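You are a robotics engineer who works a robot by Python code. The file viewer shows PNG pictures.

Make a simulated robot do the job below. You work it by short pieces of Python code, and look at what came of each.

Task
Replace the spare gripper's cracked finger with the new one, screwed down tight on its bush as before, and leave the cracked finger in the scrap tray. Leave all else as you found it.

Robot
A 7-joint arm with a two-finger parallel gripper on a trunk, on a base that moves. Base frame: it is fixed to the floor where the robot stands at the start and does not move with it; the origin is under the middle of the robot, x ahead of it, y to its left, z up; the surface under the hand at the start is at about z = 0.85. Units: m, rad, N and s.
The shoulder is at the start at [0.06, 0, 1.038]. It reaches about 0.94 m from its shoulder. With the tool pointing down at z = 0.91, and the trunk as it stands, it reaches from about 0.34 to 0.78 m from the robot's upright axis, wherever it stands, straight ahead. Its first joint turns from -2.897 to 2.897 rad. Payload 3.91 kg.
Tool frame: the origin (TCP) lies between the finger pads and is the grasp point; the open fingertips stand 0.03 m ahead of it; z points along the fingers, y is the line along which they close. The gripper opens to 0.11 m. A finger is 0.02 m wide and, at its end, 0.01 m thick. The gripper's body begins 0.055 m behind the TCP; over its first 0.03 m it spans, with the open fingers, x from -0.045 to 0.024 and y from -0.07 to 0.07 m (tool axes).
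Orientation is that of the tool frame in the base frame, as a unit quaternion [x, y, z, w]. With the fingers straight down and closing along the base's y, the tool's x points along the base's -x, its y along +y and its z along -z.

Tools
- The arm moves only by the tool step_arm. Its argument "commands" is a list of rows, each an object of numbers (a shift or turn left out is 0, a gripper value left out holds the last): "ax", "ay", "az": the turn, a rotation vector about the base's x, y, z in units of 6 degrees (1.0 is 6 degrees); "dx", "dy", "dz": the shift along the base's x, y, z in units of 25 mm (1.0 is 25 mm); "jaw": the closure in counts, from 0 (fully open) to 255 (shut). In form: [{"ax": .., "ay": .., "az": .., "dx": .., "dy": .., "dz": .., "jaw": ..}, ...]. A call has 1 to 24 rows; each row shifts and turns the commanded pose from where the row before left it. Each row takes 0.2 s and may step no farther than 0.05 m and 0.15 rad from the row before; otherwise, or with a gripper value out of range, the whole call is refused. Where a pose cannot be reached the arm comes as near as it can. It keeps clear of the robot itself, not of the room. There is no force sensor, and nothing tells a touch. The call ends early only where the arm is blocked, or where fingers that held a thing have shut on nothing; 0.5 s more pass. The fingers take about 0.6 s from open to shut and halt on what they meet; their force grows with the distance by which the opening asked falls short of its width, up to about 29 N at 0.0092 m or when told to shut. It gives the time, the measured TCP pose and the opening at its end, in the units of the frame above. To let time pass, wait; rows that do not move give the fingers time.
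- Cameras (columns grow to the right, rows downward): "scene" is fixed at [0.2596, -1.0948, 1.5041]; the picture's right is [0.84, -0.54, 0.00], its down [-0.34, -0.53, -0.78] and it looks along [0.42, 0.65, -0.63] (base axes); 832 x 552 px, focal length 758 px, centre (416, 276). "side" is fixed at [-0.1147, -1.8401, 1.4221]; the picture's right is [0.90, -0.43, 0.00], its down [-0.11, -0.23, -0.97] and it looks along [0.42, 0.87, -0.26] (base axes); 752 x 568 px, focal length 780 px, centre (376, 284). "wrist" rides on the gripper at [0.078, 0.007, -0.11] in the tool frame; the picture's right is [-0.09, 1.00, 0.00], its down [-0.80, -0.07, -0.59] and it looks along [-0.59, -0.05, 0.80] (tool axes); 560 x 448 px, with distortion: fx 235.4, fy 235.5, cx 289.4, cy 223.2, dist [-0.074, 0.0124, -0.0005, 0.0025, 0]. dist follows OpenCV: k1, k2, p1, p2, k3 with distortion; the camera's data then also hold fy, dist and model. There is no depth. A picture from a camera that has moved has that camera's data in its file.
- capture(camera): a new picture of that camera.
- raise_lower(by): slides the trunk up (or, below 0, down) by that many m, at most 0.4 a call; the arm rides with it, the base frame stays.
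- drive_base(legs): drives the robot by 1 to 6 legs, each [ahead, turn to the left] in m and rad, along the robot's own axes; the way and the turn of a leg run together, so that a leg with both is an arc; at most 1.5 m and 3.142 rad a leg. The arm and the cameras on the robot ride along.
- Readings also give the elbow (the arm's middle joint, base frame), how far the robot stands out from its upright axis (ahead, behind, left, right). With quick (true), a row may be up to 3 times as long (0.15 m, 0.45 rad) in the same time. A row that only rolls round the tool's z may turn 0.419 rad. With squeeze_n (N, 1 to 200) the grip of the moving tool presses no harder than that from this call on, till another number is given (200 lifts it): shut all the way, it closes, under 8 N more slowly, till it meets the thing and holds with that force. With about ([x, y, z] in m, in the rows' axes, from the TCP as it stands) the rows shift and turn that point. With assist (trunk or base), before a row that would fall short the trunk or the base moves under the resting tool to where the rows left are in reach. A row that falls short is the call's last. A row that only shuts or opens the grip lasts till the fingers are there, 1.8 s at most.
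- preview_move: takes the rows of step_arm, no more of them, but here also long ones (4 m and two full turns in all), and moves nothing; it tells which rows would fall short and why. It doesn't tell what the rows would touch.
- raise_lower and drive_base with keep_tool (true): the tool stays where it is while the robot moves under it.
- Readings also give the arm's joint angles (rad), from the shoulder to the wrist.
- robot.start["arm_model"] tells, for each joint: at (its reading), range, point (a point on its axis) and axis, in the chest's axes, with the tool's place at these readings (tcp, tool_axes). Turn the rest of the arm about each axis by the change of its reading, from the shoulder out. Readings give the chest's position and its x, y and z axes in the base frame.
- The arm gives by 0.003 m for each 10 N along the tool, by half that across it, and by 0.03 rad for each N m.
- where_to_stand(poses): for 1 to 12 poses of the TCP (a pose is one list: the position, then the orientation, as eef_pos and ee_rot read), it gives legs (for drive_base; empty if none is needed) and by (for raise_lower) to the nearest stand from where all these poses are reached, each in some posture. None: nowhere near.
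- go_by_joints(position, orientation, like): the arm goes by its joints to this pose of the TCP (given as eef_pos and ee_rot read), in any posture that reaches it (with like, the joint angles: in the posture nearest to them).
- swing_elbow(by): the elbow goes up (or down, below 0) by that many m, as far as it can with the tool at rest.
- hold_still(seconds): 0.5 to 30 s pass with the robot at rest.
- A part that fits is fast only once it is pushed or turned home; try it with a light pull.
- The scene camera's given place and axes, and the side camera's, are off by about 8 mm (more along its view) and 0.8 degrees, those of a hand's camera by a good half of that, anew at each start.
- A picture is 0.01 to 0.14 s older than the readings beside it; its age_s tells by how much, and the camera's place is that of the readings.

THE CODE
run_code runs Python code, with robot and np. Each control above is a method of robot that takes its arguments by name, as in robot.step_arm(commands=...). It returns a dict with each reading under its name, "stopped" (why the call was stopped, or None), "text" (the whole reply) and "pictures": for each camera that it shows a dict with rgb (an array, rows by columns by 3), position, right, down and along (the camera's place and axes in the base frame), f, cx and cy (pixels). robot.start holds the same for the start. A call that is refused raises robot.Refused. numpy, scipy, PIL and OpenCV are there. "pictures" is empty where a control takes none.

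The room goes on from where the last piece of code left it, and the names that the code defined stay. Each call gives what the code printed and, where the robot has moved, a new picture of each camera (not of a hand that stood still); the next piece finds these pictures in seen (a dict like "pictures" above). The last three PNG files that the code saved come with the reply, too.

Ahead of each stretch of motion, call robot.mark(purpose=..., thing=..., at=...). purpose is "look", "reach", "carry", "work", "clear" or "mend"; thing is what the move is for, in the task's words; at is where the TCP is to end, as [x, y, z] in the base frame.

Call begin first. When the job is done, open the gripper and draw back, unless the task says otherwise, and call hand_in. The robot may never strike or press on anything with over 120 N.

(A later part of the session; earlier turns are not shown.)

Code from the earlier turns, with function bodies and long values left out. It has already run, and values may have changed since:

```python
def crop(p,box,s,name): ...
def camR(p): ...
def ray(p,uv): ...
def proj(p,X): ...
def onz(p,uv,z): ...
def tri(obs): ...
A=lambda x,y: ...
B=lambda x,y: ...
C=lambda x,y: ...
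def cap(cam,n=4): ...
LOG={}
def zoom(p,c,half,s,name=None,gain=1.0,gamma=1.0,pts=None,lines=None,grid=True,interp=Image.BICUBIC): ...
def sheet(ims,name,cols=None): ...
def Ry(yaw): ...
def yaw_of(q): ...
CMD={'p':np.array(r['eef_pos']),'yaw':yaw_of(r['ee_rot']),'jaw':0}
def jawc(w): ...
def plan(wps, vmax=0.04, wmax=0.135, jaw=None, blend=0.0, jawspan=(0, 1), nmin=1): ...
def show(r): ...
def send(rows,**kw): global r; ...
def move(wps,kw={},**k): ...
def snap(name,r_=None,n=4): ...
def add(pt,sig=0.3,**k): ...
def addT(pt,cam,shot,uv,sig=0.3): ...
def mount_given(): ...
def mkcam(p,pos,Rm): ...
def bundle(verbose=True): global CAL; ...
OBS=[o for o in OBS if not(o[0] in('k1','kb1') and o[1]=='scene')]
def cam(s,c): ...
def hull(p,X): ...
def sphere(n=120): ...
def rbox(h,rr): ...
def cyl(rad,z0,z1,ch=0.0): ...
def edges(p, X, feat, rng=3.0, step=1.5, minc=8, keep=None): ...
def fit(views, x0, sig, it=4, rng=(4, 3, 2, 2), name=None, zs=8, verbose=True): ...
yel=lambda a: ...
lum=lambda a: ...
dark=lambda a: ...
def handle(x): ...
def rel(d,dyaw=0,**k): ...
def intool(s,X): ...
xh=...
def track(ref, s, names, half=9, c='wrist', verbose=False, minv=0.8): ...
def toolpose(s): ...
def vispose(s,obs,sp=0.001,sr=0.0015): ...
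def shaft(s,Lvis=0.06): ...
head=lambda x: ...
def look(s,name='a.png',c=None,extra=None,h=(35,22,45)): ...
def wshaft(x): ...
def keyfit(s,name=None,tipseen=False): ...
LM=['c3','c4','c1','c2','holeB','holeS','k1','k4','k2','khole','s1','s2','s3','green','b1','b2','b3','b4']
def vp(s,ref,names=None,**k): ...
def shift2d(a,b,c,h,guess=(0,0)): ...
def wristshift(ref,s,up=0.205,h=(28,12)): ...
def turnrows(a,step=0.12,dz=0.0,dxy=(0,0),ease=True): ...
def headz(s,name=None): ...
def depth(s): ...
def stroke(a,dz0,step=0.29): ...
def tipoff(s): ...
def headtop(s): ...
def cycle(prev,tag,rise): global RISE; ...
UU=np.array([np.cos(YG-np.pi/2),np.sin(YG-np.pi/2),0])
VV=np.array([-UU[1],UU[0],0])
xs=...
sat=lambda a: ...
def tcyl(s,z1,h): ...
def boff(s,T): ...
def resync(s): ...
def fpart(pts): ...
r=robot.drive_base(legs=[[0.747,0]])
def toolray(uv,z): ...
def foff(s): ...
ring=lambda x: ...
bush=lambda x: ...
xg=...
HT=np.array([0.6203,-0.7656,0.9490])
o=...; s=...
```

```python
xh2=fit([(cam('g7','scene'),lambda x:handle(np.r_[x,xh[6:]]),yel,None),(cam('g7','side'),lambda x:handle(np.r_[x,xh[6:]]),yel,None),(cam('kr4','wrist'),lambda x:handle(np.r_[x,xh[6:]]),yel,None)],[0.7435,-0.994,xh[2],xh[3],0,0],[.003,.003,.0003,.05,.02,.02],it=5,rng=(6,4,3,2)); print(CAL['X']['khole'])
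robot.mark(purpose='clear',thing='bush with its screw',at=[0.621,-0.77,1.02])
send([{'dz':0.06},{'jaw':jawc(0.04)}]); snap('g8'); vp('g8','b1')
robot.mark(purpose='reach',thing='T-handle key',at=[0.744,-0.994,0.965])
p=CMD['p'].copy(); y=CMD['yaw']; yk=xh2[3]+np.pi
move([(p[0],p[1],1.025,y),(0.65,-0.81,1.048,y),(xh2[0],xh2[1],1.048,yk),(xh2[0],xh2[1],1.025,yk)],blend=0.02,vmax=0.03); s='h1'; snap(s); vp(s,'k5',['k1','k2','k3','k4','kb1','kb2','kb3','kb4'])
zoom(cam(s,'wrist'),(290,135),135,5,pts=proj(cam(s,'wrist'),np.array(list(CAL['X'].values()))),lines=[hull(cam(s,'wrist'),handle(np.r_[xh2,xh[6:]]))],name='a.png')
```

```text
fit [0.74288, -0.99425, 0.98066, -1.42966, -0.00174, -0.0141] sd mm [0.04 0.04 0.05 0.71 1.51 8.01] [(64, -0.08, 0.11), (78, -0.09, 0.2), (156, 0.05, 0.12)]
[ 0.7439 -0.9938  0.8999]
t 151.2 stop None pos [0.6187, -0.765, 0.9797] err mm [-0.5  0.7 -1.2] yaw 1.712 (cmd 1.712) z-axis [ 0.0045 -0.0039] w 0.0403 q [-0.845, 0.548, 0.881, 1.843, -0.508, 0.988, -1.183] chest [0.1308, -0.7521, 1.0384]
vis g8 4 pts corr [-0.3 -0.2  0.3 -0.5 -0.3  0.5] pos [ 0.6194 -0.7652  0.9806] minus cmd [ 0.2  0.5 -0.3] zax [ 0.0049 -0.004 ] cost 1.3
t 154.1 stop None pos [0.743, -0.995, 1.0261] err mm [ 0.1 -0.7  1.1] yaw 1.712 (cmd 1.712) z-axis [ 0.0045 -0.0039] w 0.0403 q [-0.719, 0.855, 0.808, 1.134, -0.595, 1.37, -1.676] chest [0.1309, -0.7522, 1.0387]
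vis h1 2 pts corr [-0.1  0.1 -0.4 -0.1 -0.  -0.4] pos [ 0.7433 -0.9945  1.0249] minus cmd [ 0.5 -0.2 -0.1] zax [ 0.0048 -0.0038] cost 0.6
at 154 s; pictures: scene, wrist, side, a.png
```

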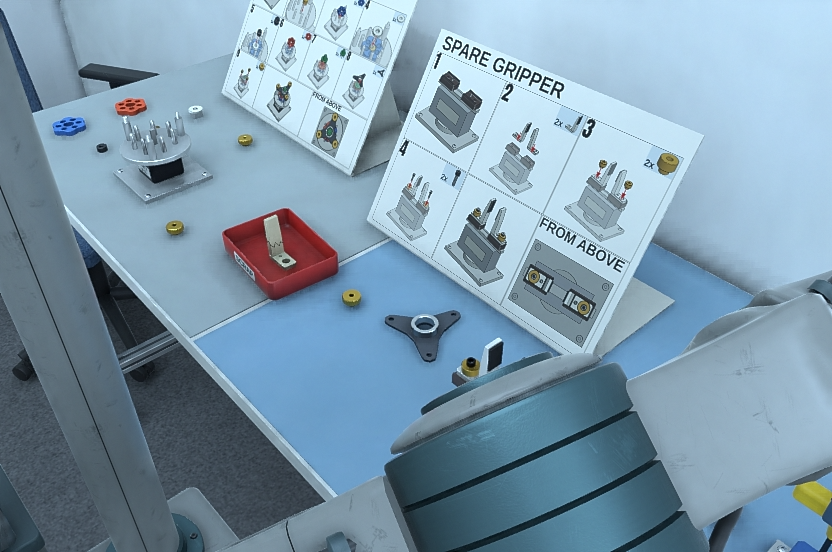

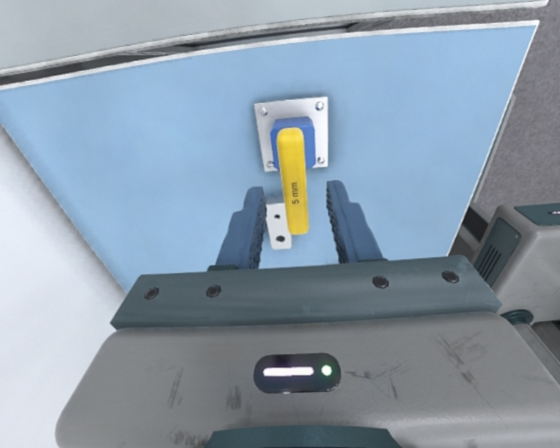

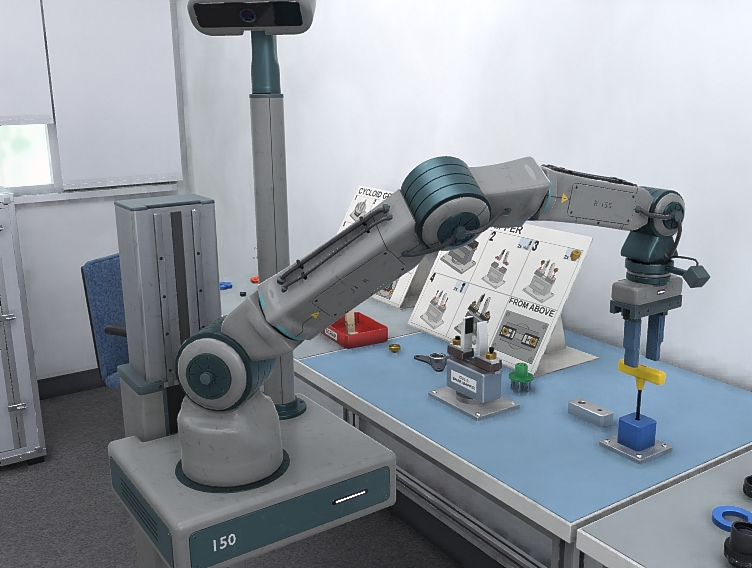

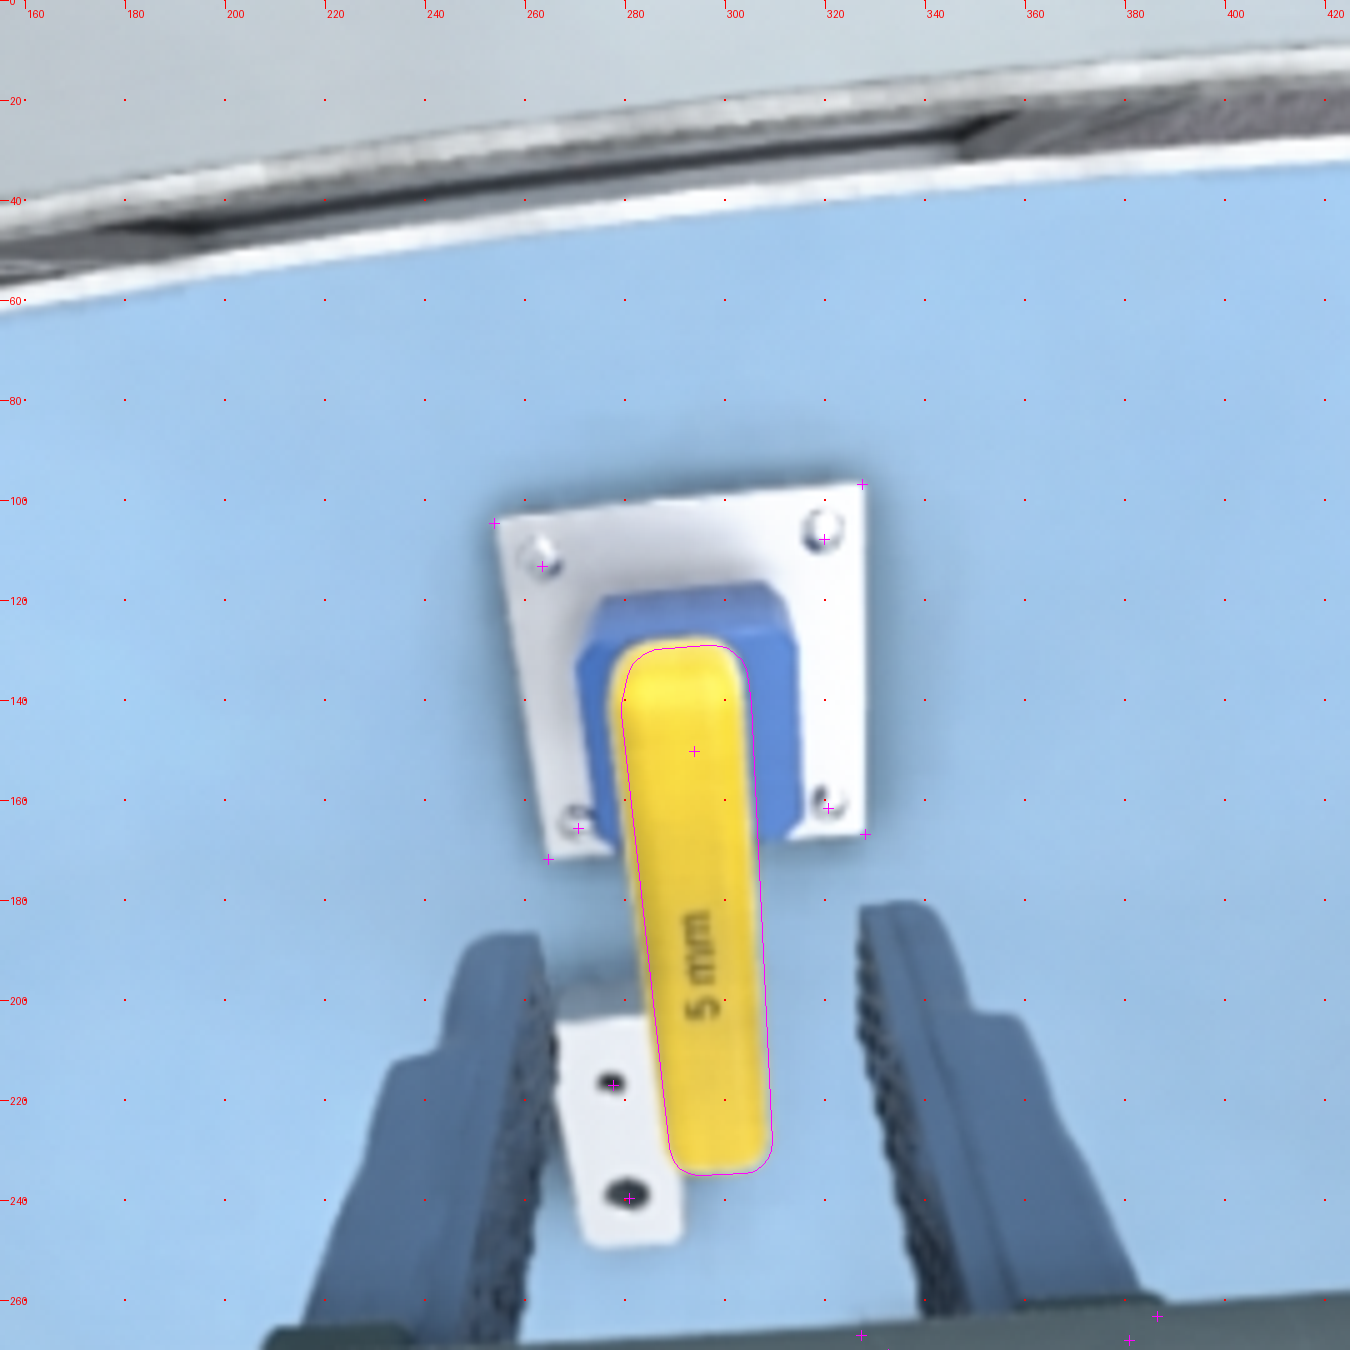

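```python
add('k3',h1=(253.8,104.0),sig=.5); add('k2',h1=(328.0,96.4),sig=.5); add('k4',h1=(264.7,172.0),sig=.5); add('k1',h1=(328.0,166.8),sig=.5)
add('kb3',h1=(262.8,111.4)); add('kb2',h1=(319.7,105.9)); add('kb4',h1=(270.3,164.3)); add('kb1',h1=(320.8,160.3)); add('holeS',h1=(277.2,216.5)); add('holeB',h1=(280.4,238.7))
bundle(False); print(toolpose('h1'),CAL['X']['khole'],CAL['X']['scr'],CAL['mt'])
xs=fit([(cam('start','scene'),head,dark,None),(cam('start','side'),head,dark,None),(cam('w1','wrist'),head,dark,None),(cam('u1','wrist'),head,dark,lambda q,n:n[1]<0.5)],xs,[.002,.002,.002,.001,.001],rng=(2,)); SC=xs[:3].copy()
hm=lambda x:handle(np.r_[x,xh[6:]])
xh2=fit([(cam('g7','scene'),hm,yel,None),(cam('g7','side'),hm,yel,None),(cam('h1','wrist'),hm,yel,None)],xh2,[.003,.003,.001,.05,.02,.02],it=4); o=intool('h1',xh2[:3]); print(o)
t,R=toolpose('h1'); d=xh2[:3]-t; print(d)
rel([0.8*d[0],0.8*d[1],0.9645-t[2]],vmax=0.022,jaw=jawc(0.028)); s='h2'; snap(s); vp(s,'h1',['k1','k2','k3','k4','kb2','kb3']); print(intool(s,xh2[:3]),intool(s,CAL['X']['khole']))
```

```text
(array([ 0.7431, -0.9938,  1.0248]), array([[ 0.1423, -0.9898,  0.0049],
       [-0.9898, -0.1424, -0.0033],
       [ 0.004 , -0.0044, -1.    ]])) [ 0.7442 -0.9942  0.8994] [ 0.6201 -0.7656  0.9603] [ 0.0803  0.0035 -0.1089]
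fit [0.62019, -0.76567, 0.96331, 0.00451, 0.00615] sd mm [0.07 0.06 0.2  0.06 0.3 ] [(23, 0.09, 0.13), (12, -0.16, 0.17), (23, -0.01, 0.08), (15, -0.03, 0.11)]
fit [0.74394, -0.99418, 0.97953, -1.43177, -0.00308, 0.02942] sd mm [0.05 0.04 0.07 0.99 1.8  8.08] [(64, -0.02, 0.11), (78, -0.07, 0.12), (164, 0.07, 0.2)]
[ 0.0003 -0.0006  0.0453]
[ 0.0008 -0.0004 -0.0453]
t 155.4 stop None pos [0.742, -0.9942, 0.9625] err mm [-1.5  0.3 -2.2] yaw 1.712 (cmd 1.712) z-axis [ 0.0045 -0.0039] w 0.0282 q [-0.716, 0.908, 0.777, 1.222, -0.627, 1.243, -1.641] chest [0.1309, -0.7522, 1.0387]
vis h2 3 pts corr [ 1.3  0.9  0.7  0.1 -0.1 -1.2] pos [ 0.7435 -0.9931  0.9634] minus cmd [-0.   1.5 -1.3] zax [ 0.004  -0.0035] cost 3.5
[ 0.0012 -0.0003 -0.0162] [ 0.001  -0.0003  0.0639]
at 155 s; pictures: scene, wrist, side
```

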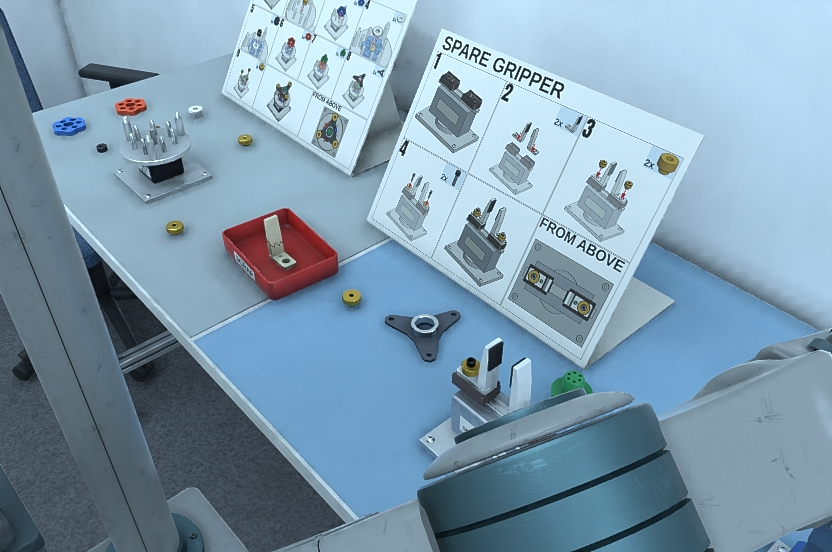

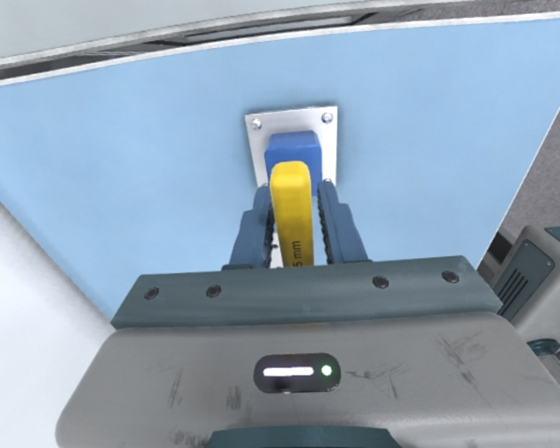

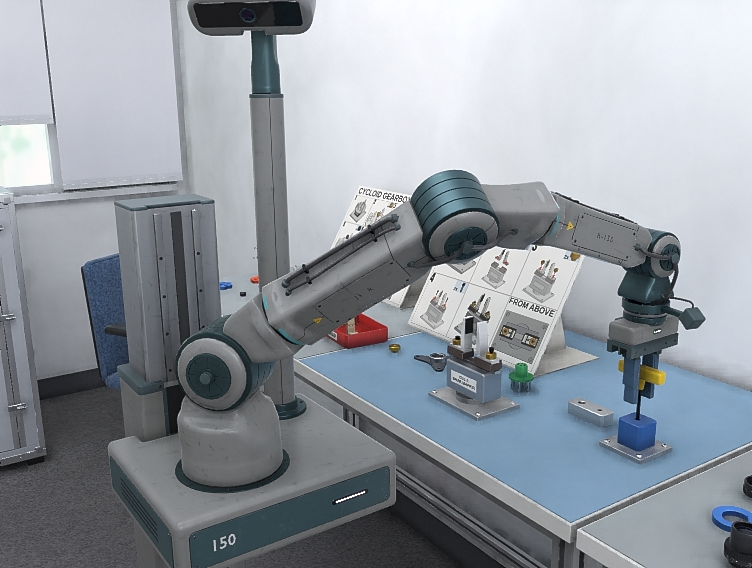

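```python
d=-0.0008*VV; send([{'dx':d[0]/.025,'dy':d[1]/.025},{'jaw':255}]); s='h3'; snap(s); vp(s,'h1',['k1','k2','k3','k4','kb2','kb3']); KEYHOME={k:np.copy(v) for k,v in CMD.items()}
robot.mark(purpose='carry',thing='T-handle key',at=[0.620,-0.766,1.08])
rel([0,0,0.075],vmax=0.025); s='h4'; snap(s); vp(s,'h1',['k1','k2','k3','k4','kb2','kb3'])
xk=fit([(cam(s,'wrist'),shaft(s),dark,lambda q,n:q[1]<161),(cam(s,'side'),shaft(s),dark,lambda q,n:q[1]>364)],[0,0,0.105,0.0026],[.003,.003,.002,.0002],name='a.png'); TIP=xk[:3].copy()
```

```text
t 156.0 stop None pos [0.7431, -0.9948, 0.9652] err mm [-0.5  0.5  0.5] yaw 1.712 (cmd 1.712) z-axis [ 0.0045 -0.0039] w 0.0161 q [-0.716, 0.911, 0.775, 1.216, -0.627, 1.244, -1.644] chest [0.1308, -0.7522, 1.0387]
vis h3 4 pts corr [ 0.3 -0.  -0.6  0.1 -0.1  0.1] pos [ 0.744  -0.9942  0.9639] minus cmd [ 0.4  1.1 -0.8] zax [ 0.0046 -0.0037] cost 0.5
t 157.2 stop None pos [0.7427, -0.9956, 1.0411] err mm [-0.9 -0.3  1.4] yaw 1.712 (cmd 1.712) z-axis [ 0.0045 -0.0039] w 0.0161 q [-0.731, 0.846, 0.801, 1.098, -0.579, 1.403, -1.689] chest [0.1308, -0.7522, 1.0386]
vis h4 5 pts corr [ 0.9  1.7 -0.4  0.5 -0.2 -0. ] pos [ 0.7445 -0.9941  1.0402] minus cmd [0.8 1.2 0.6] zax [ 0.0043 -0.003 ] cost 2.7
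fit [-0.00064, 0.00017, 0.10544, 0.00255] sd mm [0.2  0.22 0.51 0.07] [(11, -0.4, 0.4), (48, 0.05, 0.13)]
at 157 s; pictures: scene, wrist, side, a.png
```

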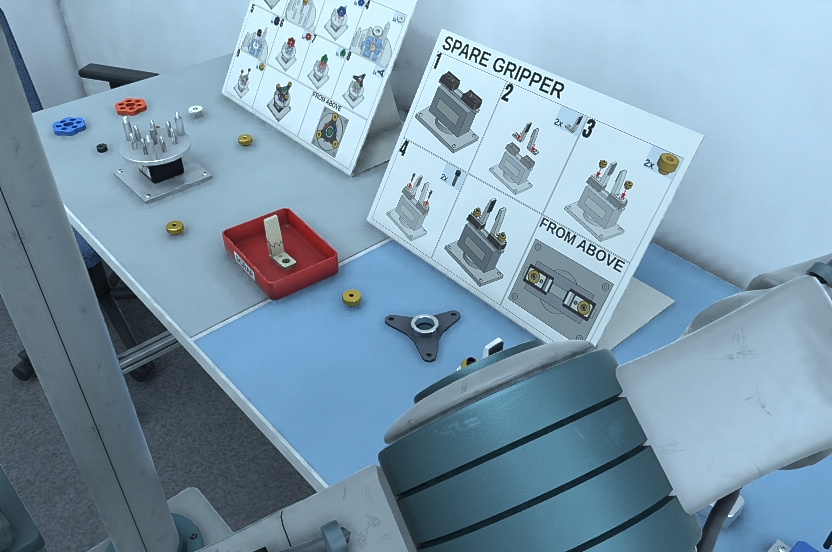

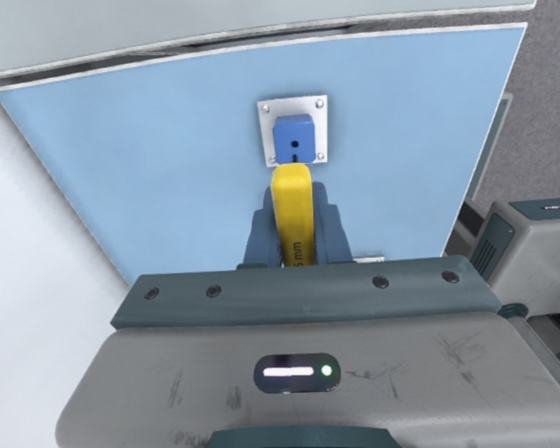

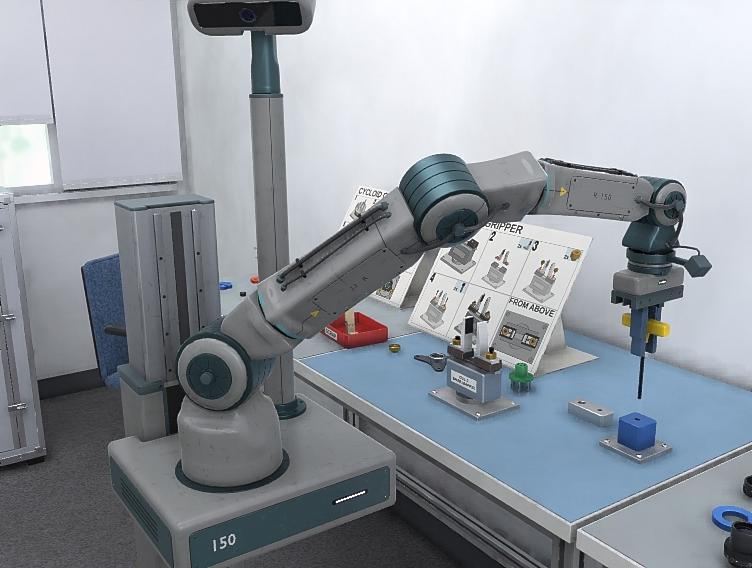

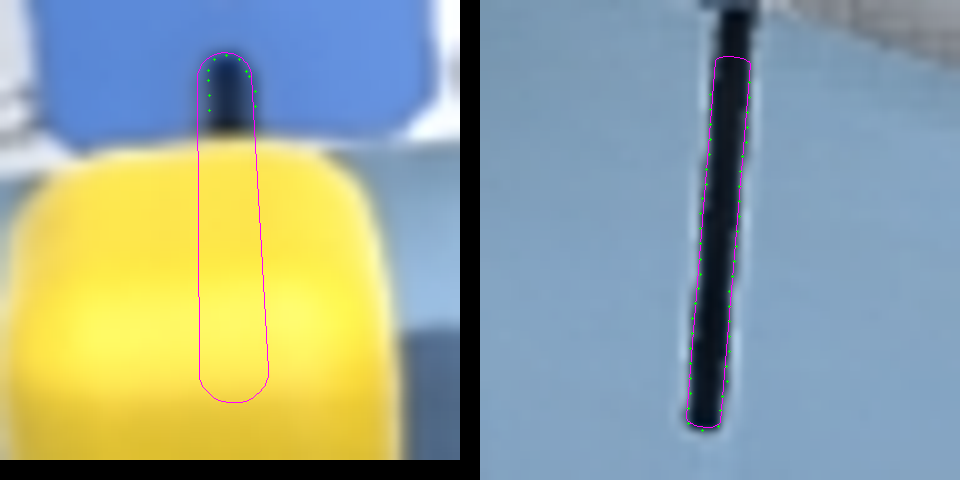

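```python
TIP=np.array([-0.0008,0.0006,0.1058]); yaw=3.56
tgt=SC+[0,0,0.0037+0.008]-Ry(yaw).apply(TIP)-np.array([0.0006,0.0005,0.001]); print(tgt)
move([(0.725,-0.96,1.088,CMD['yaw']+0.25),(tgt[0]+0.003,tgt[1]-0.006,1.10,yaw),(*tgt,yaw)],blend=0.03,vmax=0.033,wmax=0.145); s='p0'; snap(s); vp(s,'u1'); print(tipoff(s)*1000); look(s)
def headfit(s,views=('wrist',),z=0.0037,name=None):
    V=[(cam(s,'wrist'),lambda x:np.r_[head(np.r_[SC+x,0.0046,0.006]),cyl(0.003,0.9577,0.96)+[*(SC+x)[:2],0]],dark,lambda q,n:n[1]<0.45)]
    return fit(V,[0,0,z],[.001,.001,.0003],rng=(2,),name=name)
hx=headfit(s,name='b.png')
fit([(cam('g8','wrist'),lambda x:head(np.r_[SC+x,0.0047,0.006]),dark,lambda q,n:-.6<n[1]<.6),(cam('h4','side'),lambda x:head(np.r_[SC+x,0.0045,0.006]),dark,lambda q,n:n[1]<.3),(cam('g8','scene'),lambda x:head(np.r_[SC+x,0.0046,0.006]),dark,lambda q,n:n[1]<-.2)],[0,0,.0037],[.001,.001,.001],rng=(2,),name='c.png')
```

```text
[ 0.6201 -0.7653  1.0798]
t 160.7 stop None pos [0.6182, -0.7641, 1.0792] err mm [-1.9  1.2 -0.6] yaw -2.719 (cmd 3.560) z-axis [-0.0013  0.0059] w 0.0161 q [-0.592, 0.675, 1.379, 1.693, -0.675, 1.351, -2.887] chest [0.1307, -0.7523, 1.0386]
vis p0 11 pts corr [ 1.1  0.  -0.3 -0.  -0.8 -2.4] pos [ 0.6201 -0.7645  1.079 ] minus cmd [ 0.   0.8 -0.8] zax [-0.0002  0.0066] cost 4.9
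[-0.6088  1.0311  9.9258]
fit [-0.00013, 1e-05, 0.00367] sd mm [0.17 0.12 0.3 ] [(16, -0.13, 0.16)]
fit [0.00016, 0.00031, 0.00362] sd mm [0.05 0.18 0.21] [(16, -0.02, 0.08), (8, -0.12, 0.12), (8, 0.01, 0.04)]
at 161 s; pictures: scene, wrist, side, a.png, b.png, c.png
```

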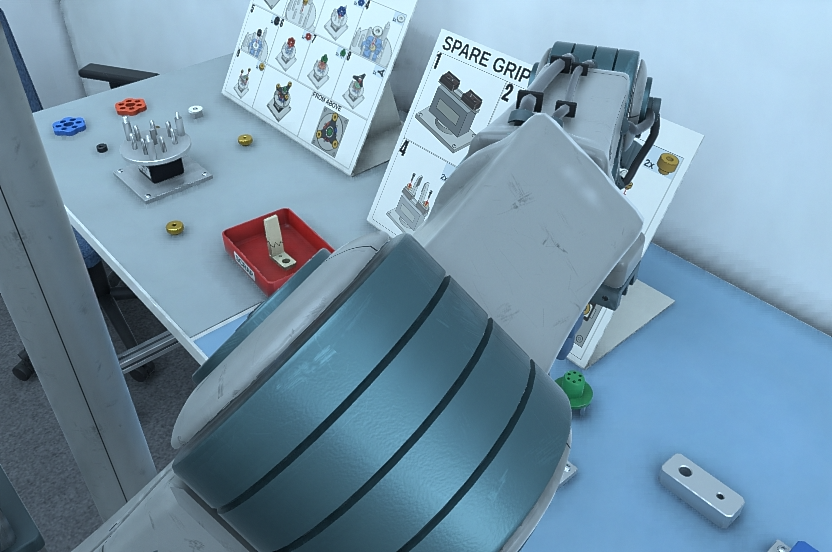

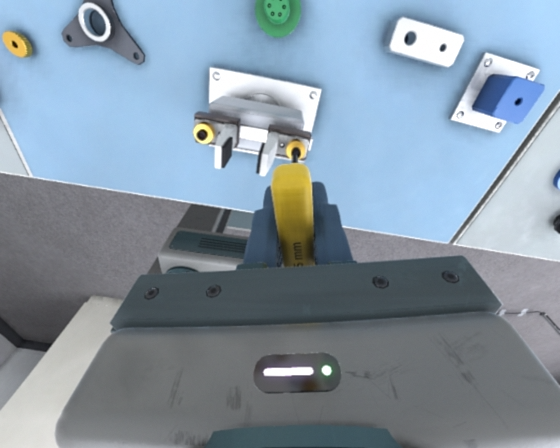

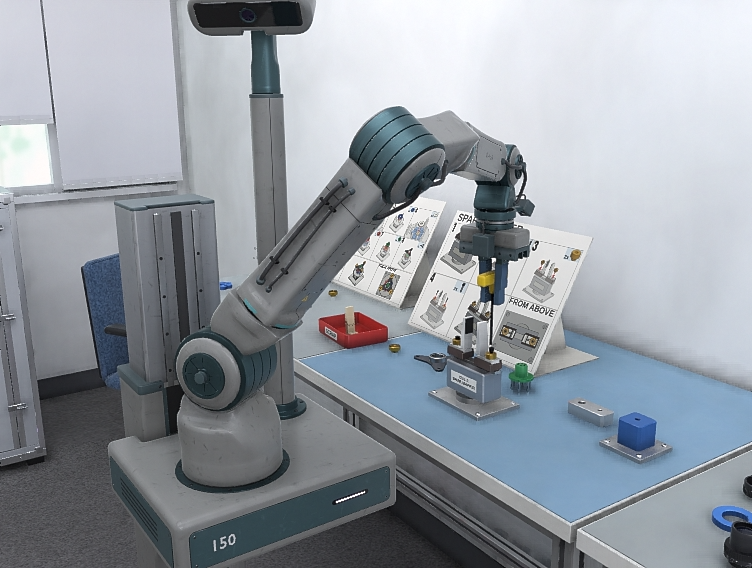

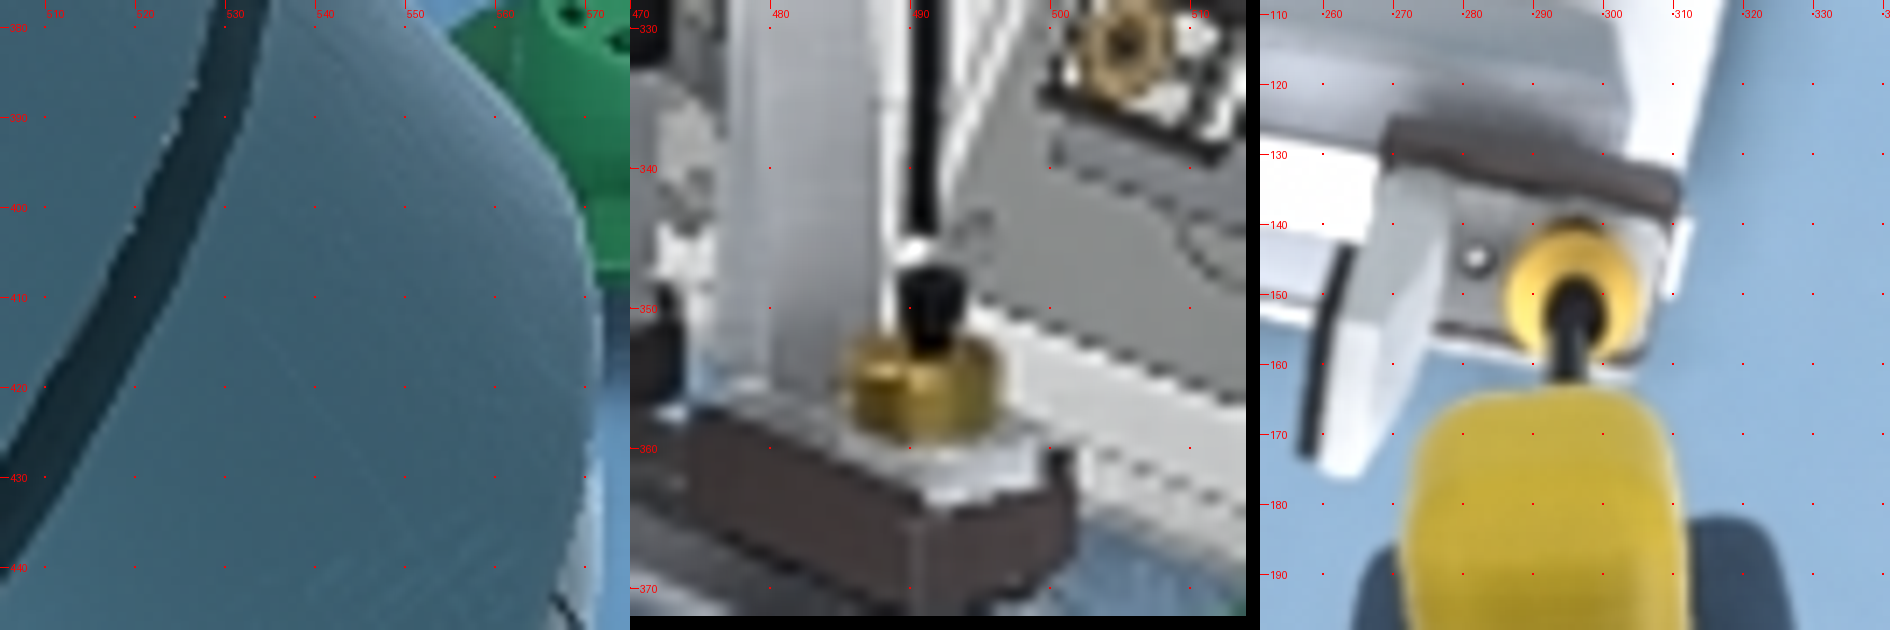

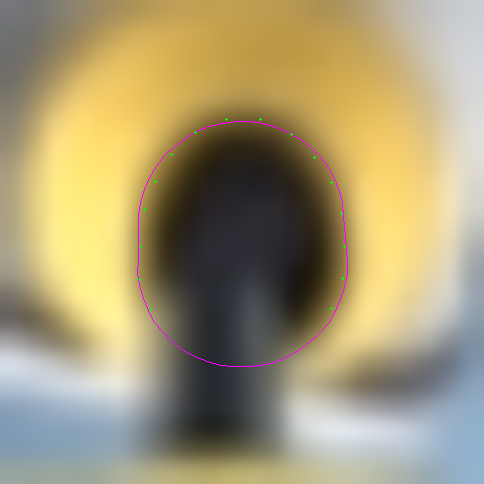

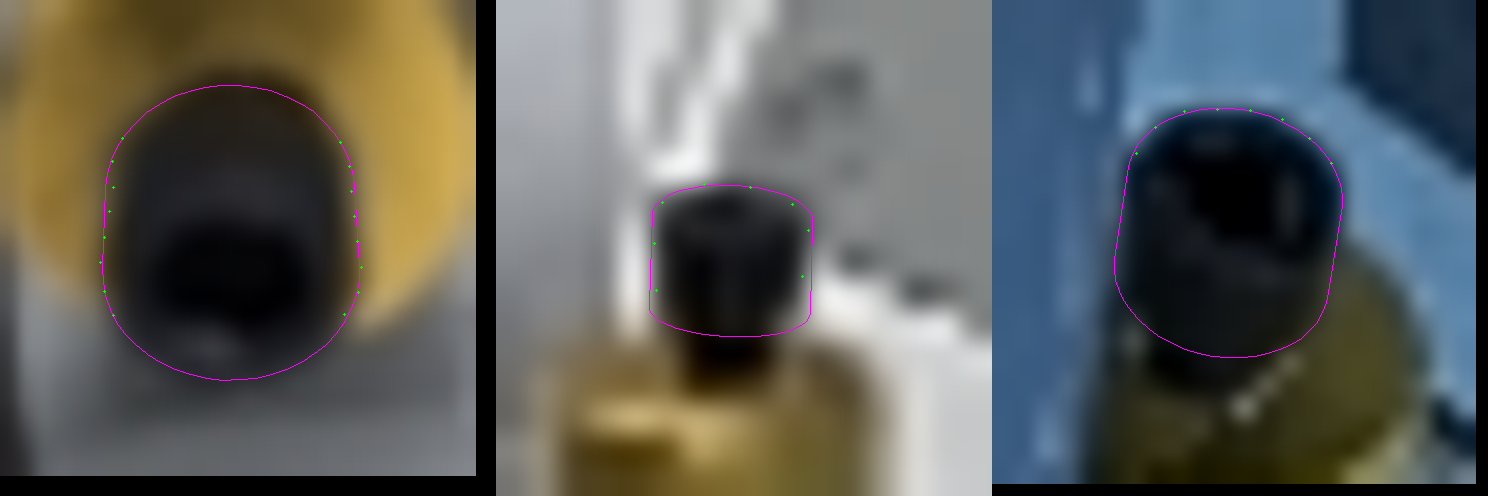

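```python
rel([0.0005,-0.0008,-0.0045]); s='p1'; snap(s,n=2); vp(s,'u1'); o=tipoff(s); print(o*1000)
robot.mark(purpose='work',thing="new finger's screw",at=[0.6205,-0.7655,1.067])
if np.hypot(*o[:2])<0.0009:
    rel([-0.6*o[0],-0.6*o[1],0.0037-0.003-o[2]],nmin=2); s='p2'; snap(s); vp(s,'u1'); o=tipoff(s); print(o*1000)
look(s)
```

```text
t 161.2 stop None pos [0.6201, -0.7654, 1.0744] err mm [-0.5  0.7 -0.9] yaw -2.719 (cmd 3.560) z-axis [-0.0013  0.0059] w 0.0161 q [-0.592, 0.681, 1.372, 1.698, -0.681, 1.344, -2.885] chest [0.1309, -0.7522, 1.0386]
vis p1 11 pts corr [ 0.7  0.2  0.6  0.6 -0.5 -0.8] pos [ 0.6213 -0.7659  1.0748] minus cmd [ 0.7  0.2 -0.5] zax [-0.0008  0.0059] cost 2.4
[ 0.5223 -0.4232  5.6682]
t 161.8 stop None pos [0.6184, -0.7663, 1.0727] err mm [-1.9 -0.5  2.4] yaw -2.721 (cmd 3.560) z-axis [0.005  0.0052] w 0.0161 q [-0.593, 0.681, 1.37, 1.707, -0.686, 1.335, -2.88] chest [0.1305, -0.7522, 1.0387]
vis p2 11 pts corr [ 1.7  0.8 -0.  -0.1 -0.7  0.7] pos [ 0.6203 -0.7655  1.0725] minus cmd [0.  0.3 2.1] zax [0.0052 0.0042] cost 4.3
[ 0.1739 -0.2831  3.3434]
at 162 s; pictures: scene, wrist, side, a.png
```

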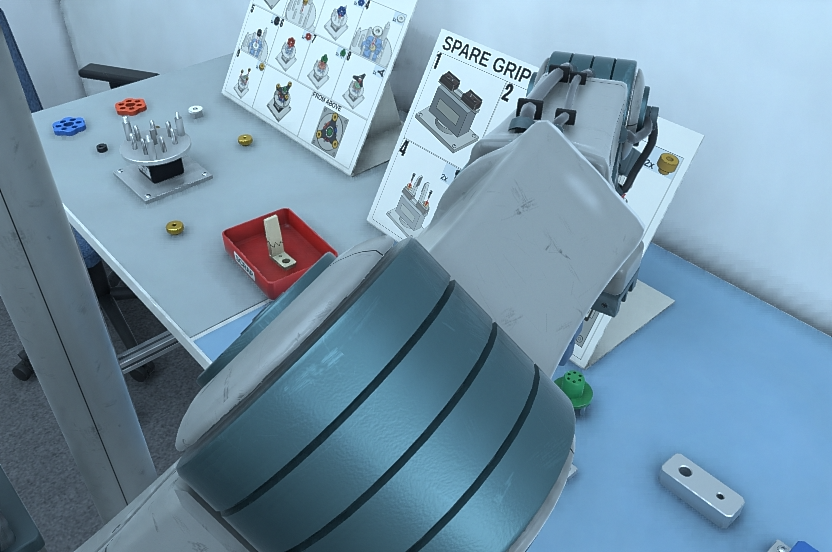

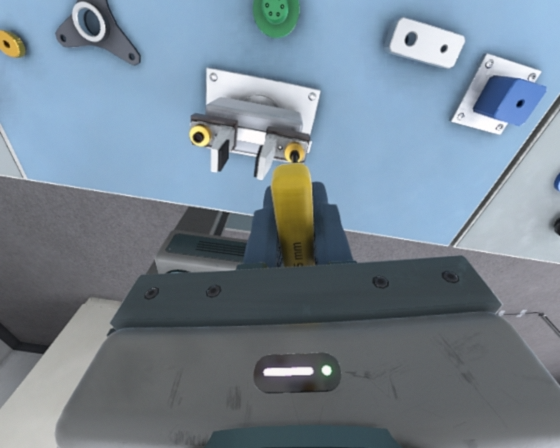

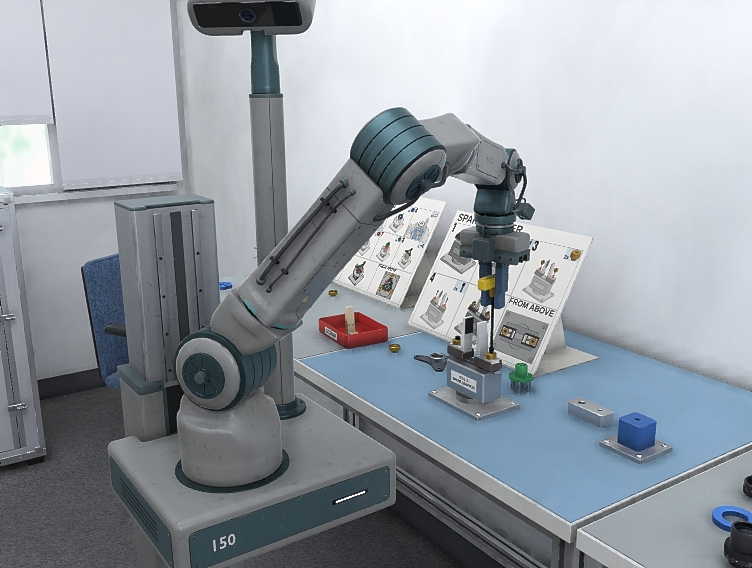

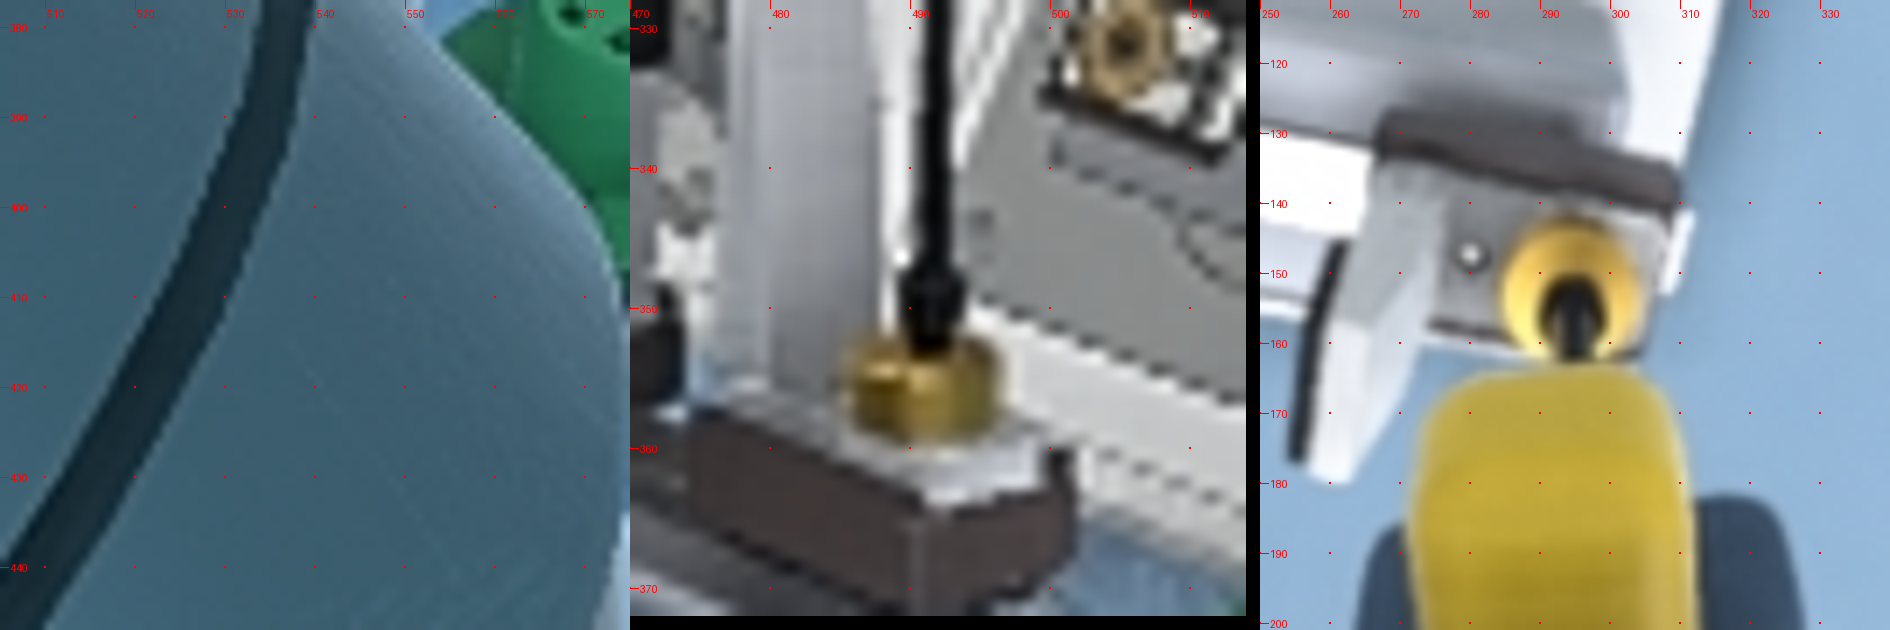

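```python
def vpa(s):
    ob={}
    for ref in ('u1','w1','b1','driven'):
        for n,uv in track(ref,s,[n for n in LM if n not in ob and any(o[0]==n and o[2]==ref for o in OBS)],half=7,minv=0.94).items(): ob[n]=uv
    return vispose(s,ob)
for i in range(4):
    send(turnrows(-0.3,0.1,ease=False)); s='p3_%d'%i; snap(s,n=2); vpa(s); o=tipoff(s); print(o*1000)
    if o[2]<0.0022: break
look(s)
```

```text
t 162.8 stop None pos [0.6198, -0.7656, 1.0686] err mm [-0.7  0.4 -1.7] yaw -3.026 (cmd 3.260) z-axis [0.0055 0.0083] w 0.0161 q [-0.607, 0.632, 1.304, 1.712, -0.627, 1.292, -2.627] chest [0.1309, -0.7522, 1.0386]
vis p3_0 8 pts corr [ 0.  -0.3  0.2  0.9  0.6  1.8] pos [ 0.6207 -0.7663  1.07  ] minus cmd [ 0.2 -0.2 -0.4] zax [0.0042 0.0097] cost 1.8
[ 0.2265 -0.2575  0.8589]
at 163 s; pictures: scene, wrist, side, a.png
```

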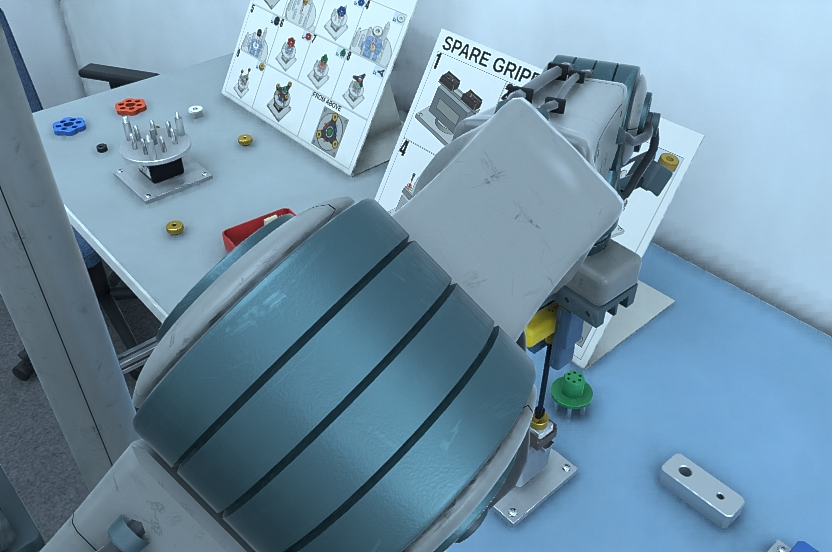

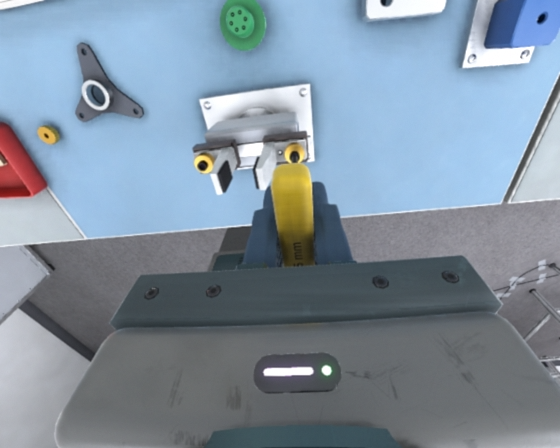

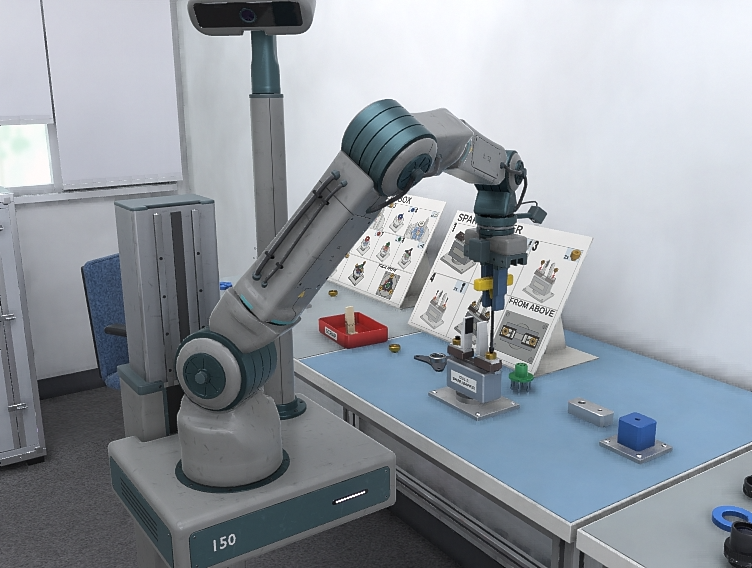

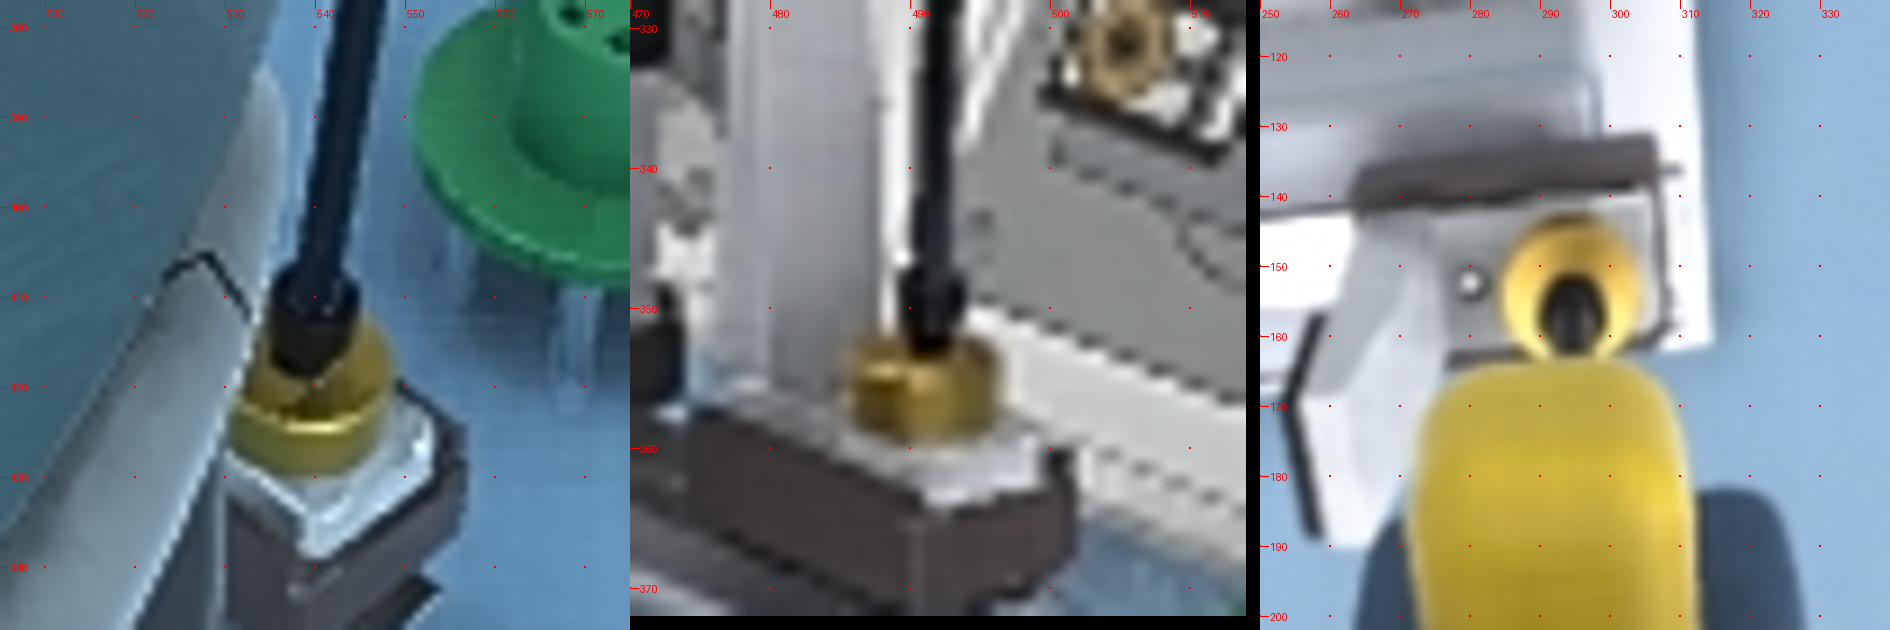

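```python
stroke(-2.72-CMD['yaw'],-0.0006); s='p4'; snap(s); vpa(s); print(tipoff(s)*1000); RISE=0.003; headtop(s); headtop('y1'); headtop('z1'); look(s)
def slip(s): print('handle in hand',shift2d(LOG['p0']['wrist'],LOG[s]['wrist'],(297,252),(8,9)))
slip(s)
```

```text
t 167.5 stop None pos [0.62, -0.7646, 1.0696] err mm [-0.5  1.4 -0.1] yaw -2.719 (cmd -2.720) z-axis [-0.0013  0.0059] w 0.0161 q [-1.407, 0.305, 0.124, 1.71, -0.035, 1.129, 2.847] chest [0.1307, -0.7523, 1.0385]
vis p4 11 pts corr [ 0.3 -0.6  0.2 -0.4 -0.1  0.7] pos [ 0.6208 -0.7658  1.0693] minus cmd [ 0.6  0.1 -0.5] zax [-0.0012  0.0067] cost 2.3
[ 0.0168 -0.2547  0.1619]
p4 [np.float64(3.16), np.float64(2.33)]
y1 [np.float64(3.01), np.float64(2.62)]
z1 [np.float64(3.9), np.float64(3.16)]
handle in hand [ 0.14   -0.0627]
at 168 s; pictures: scene, wrist, side, a.png
```

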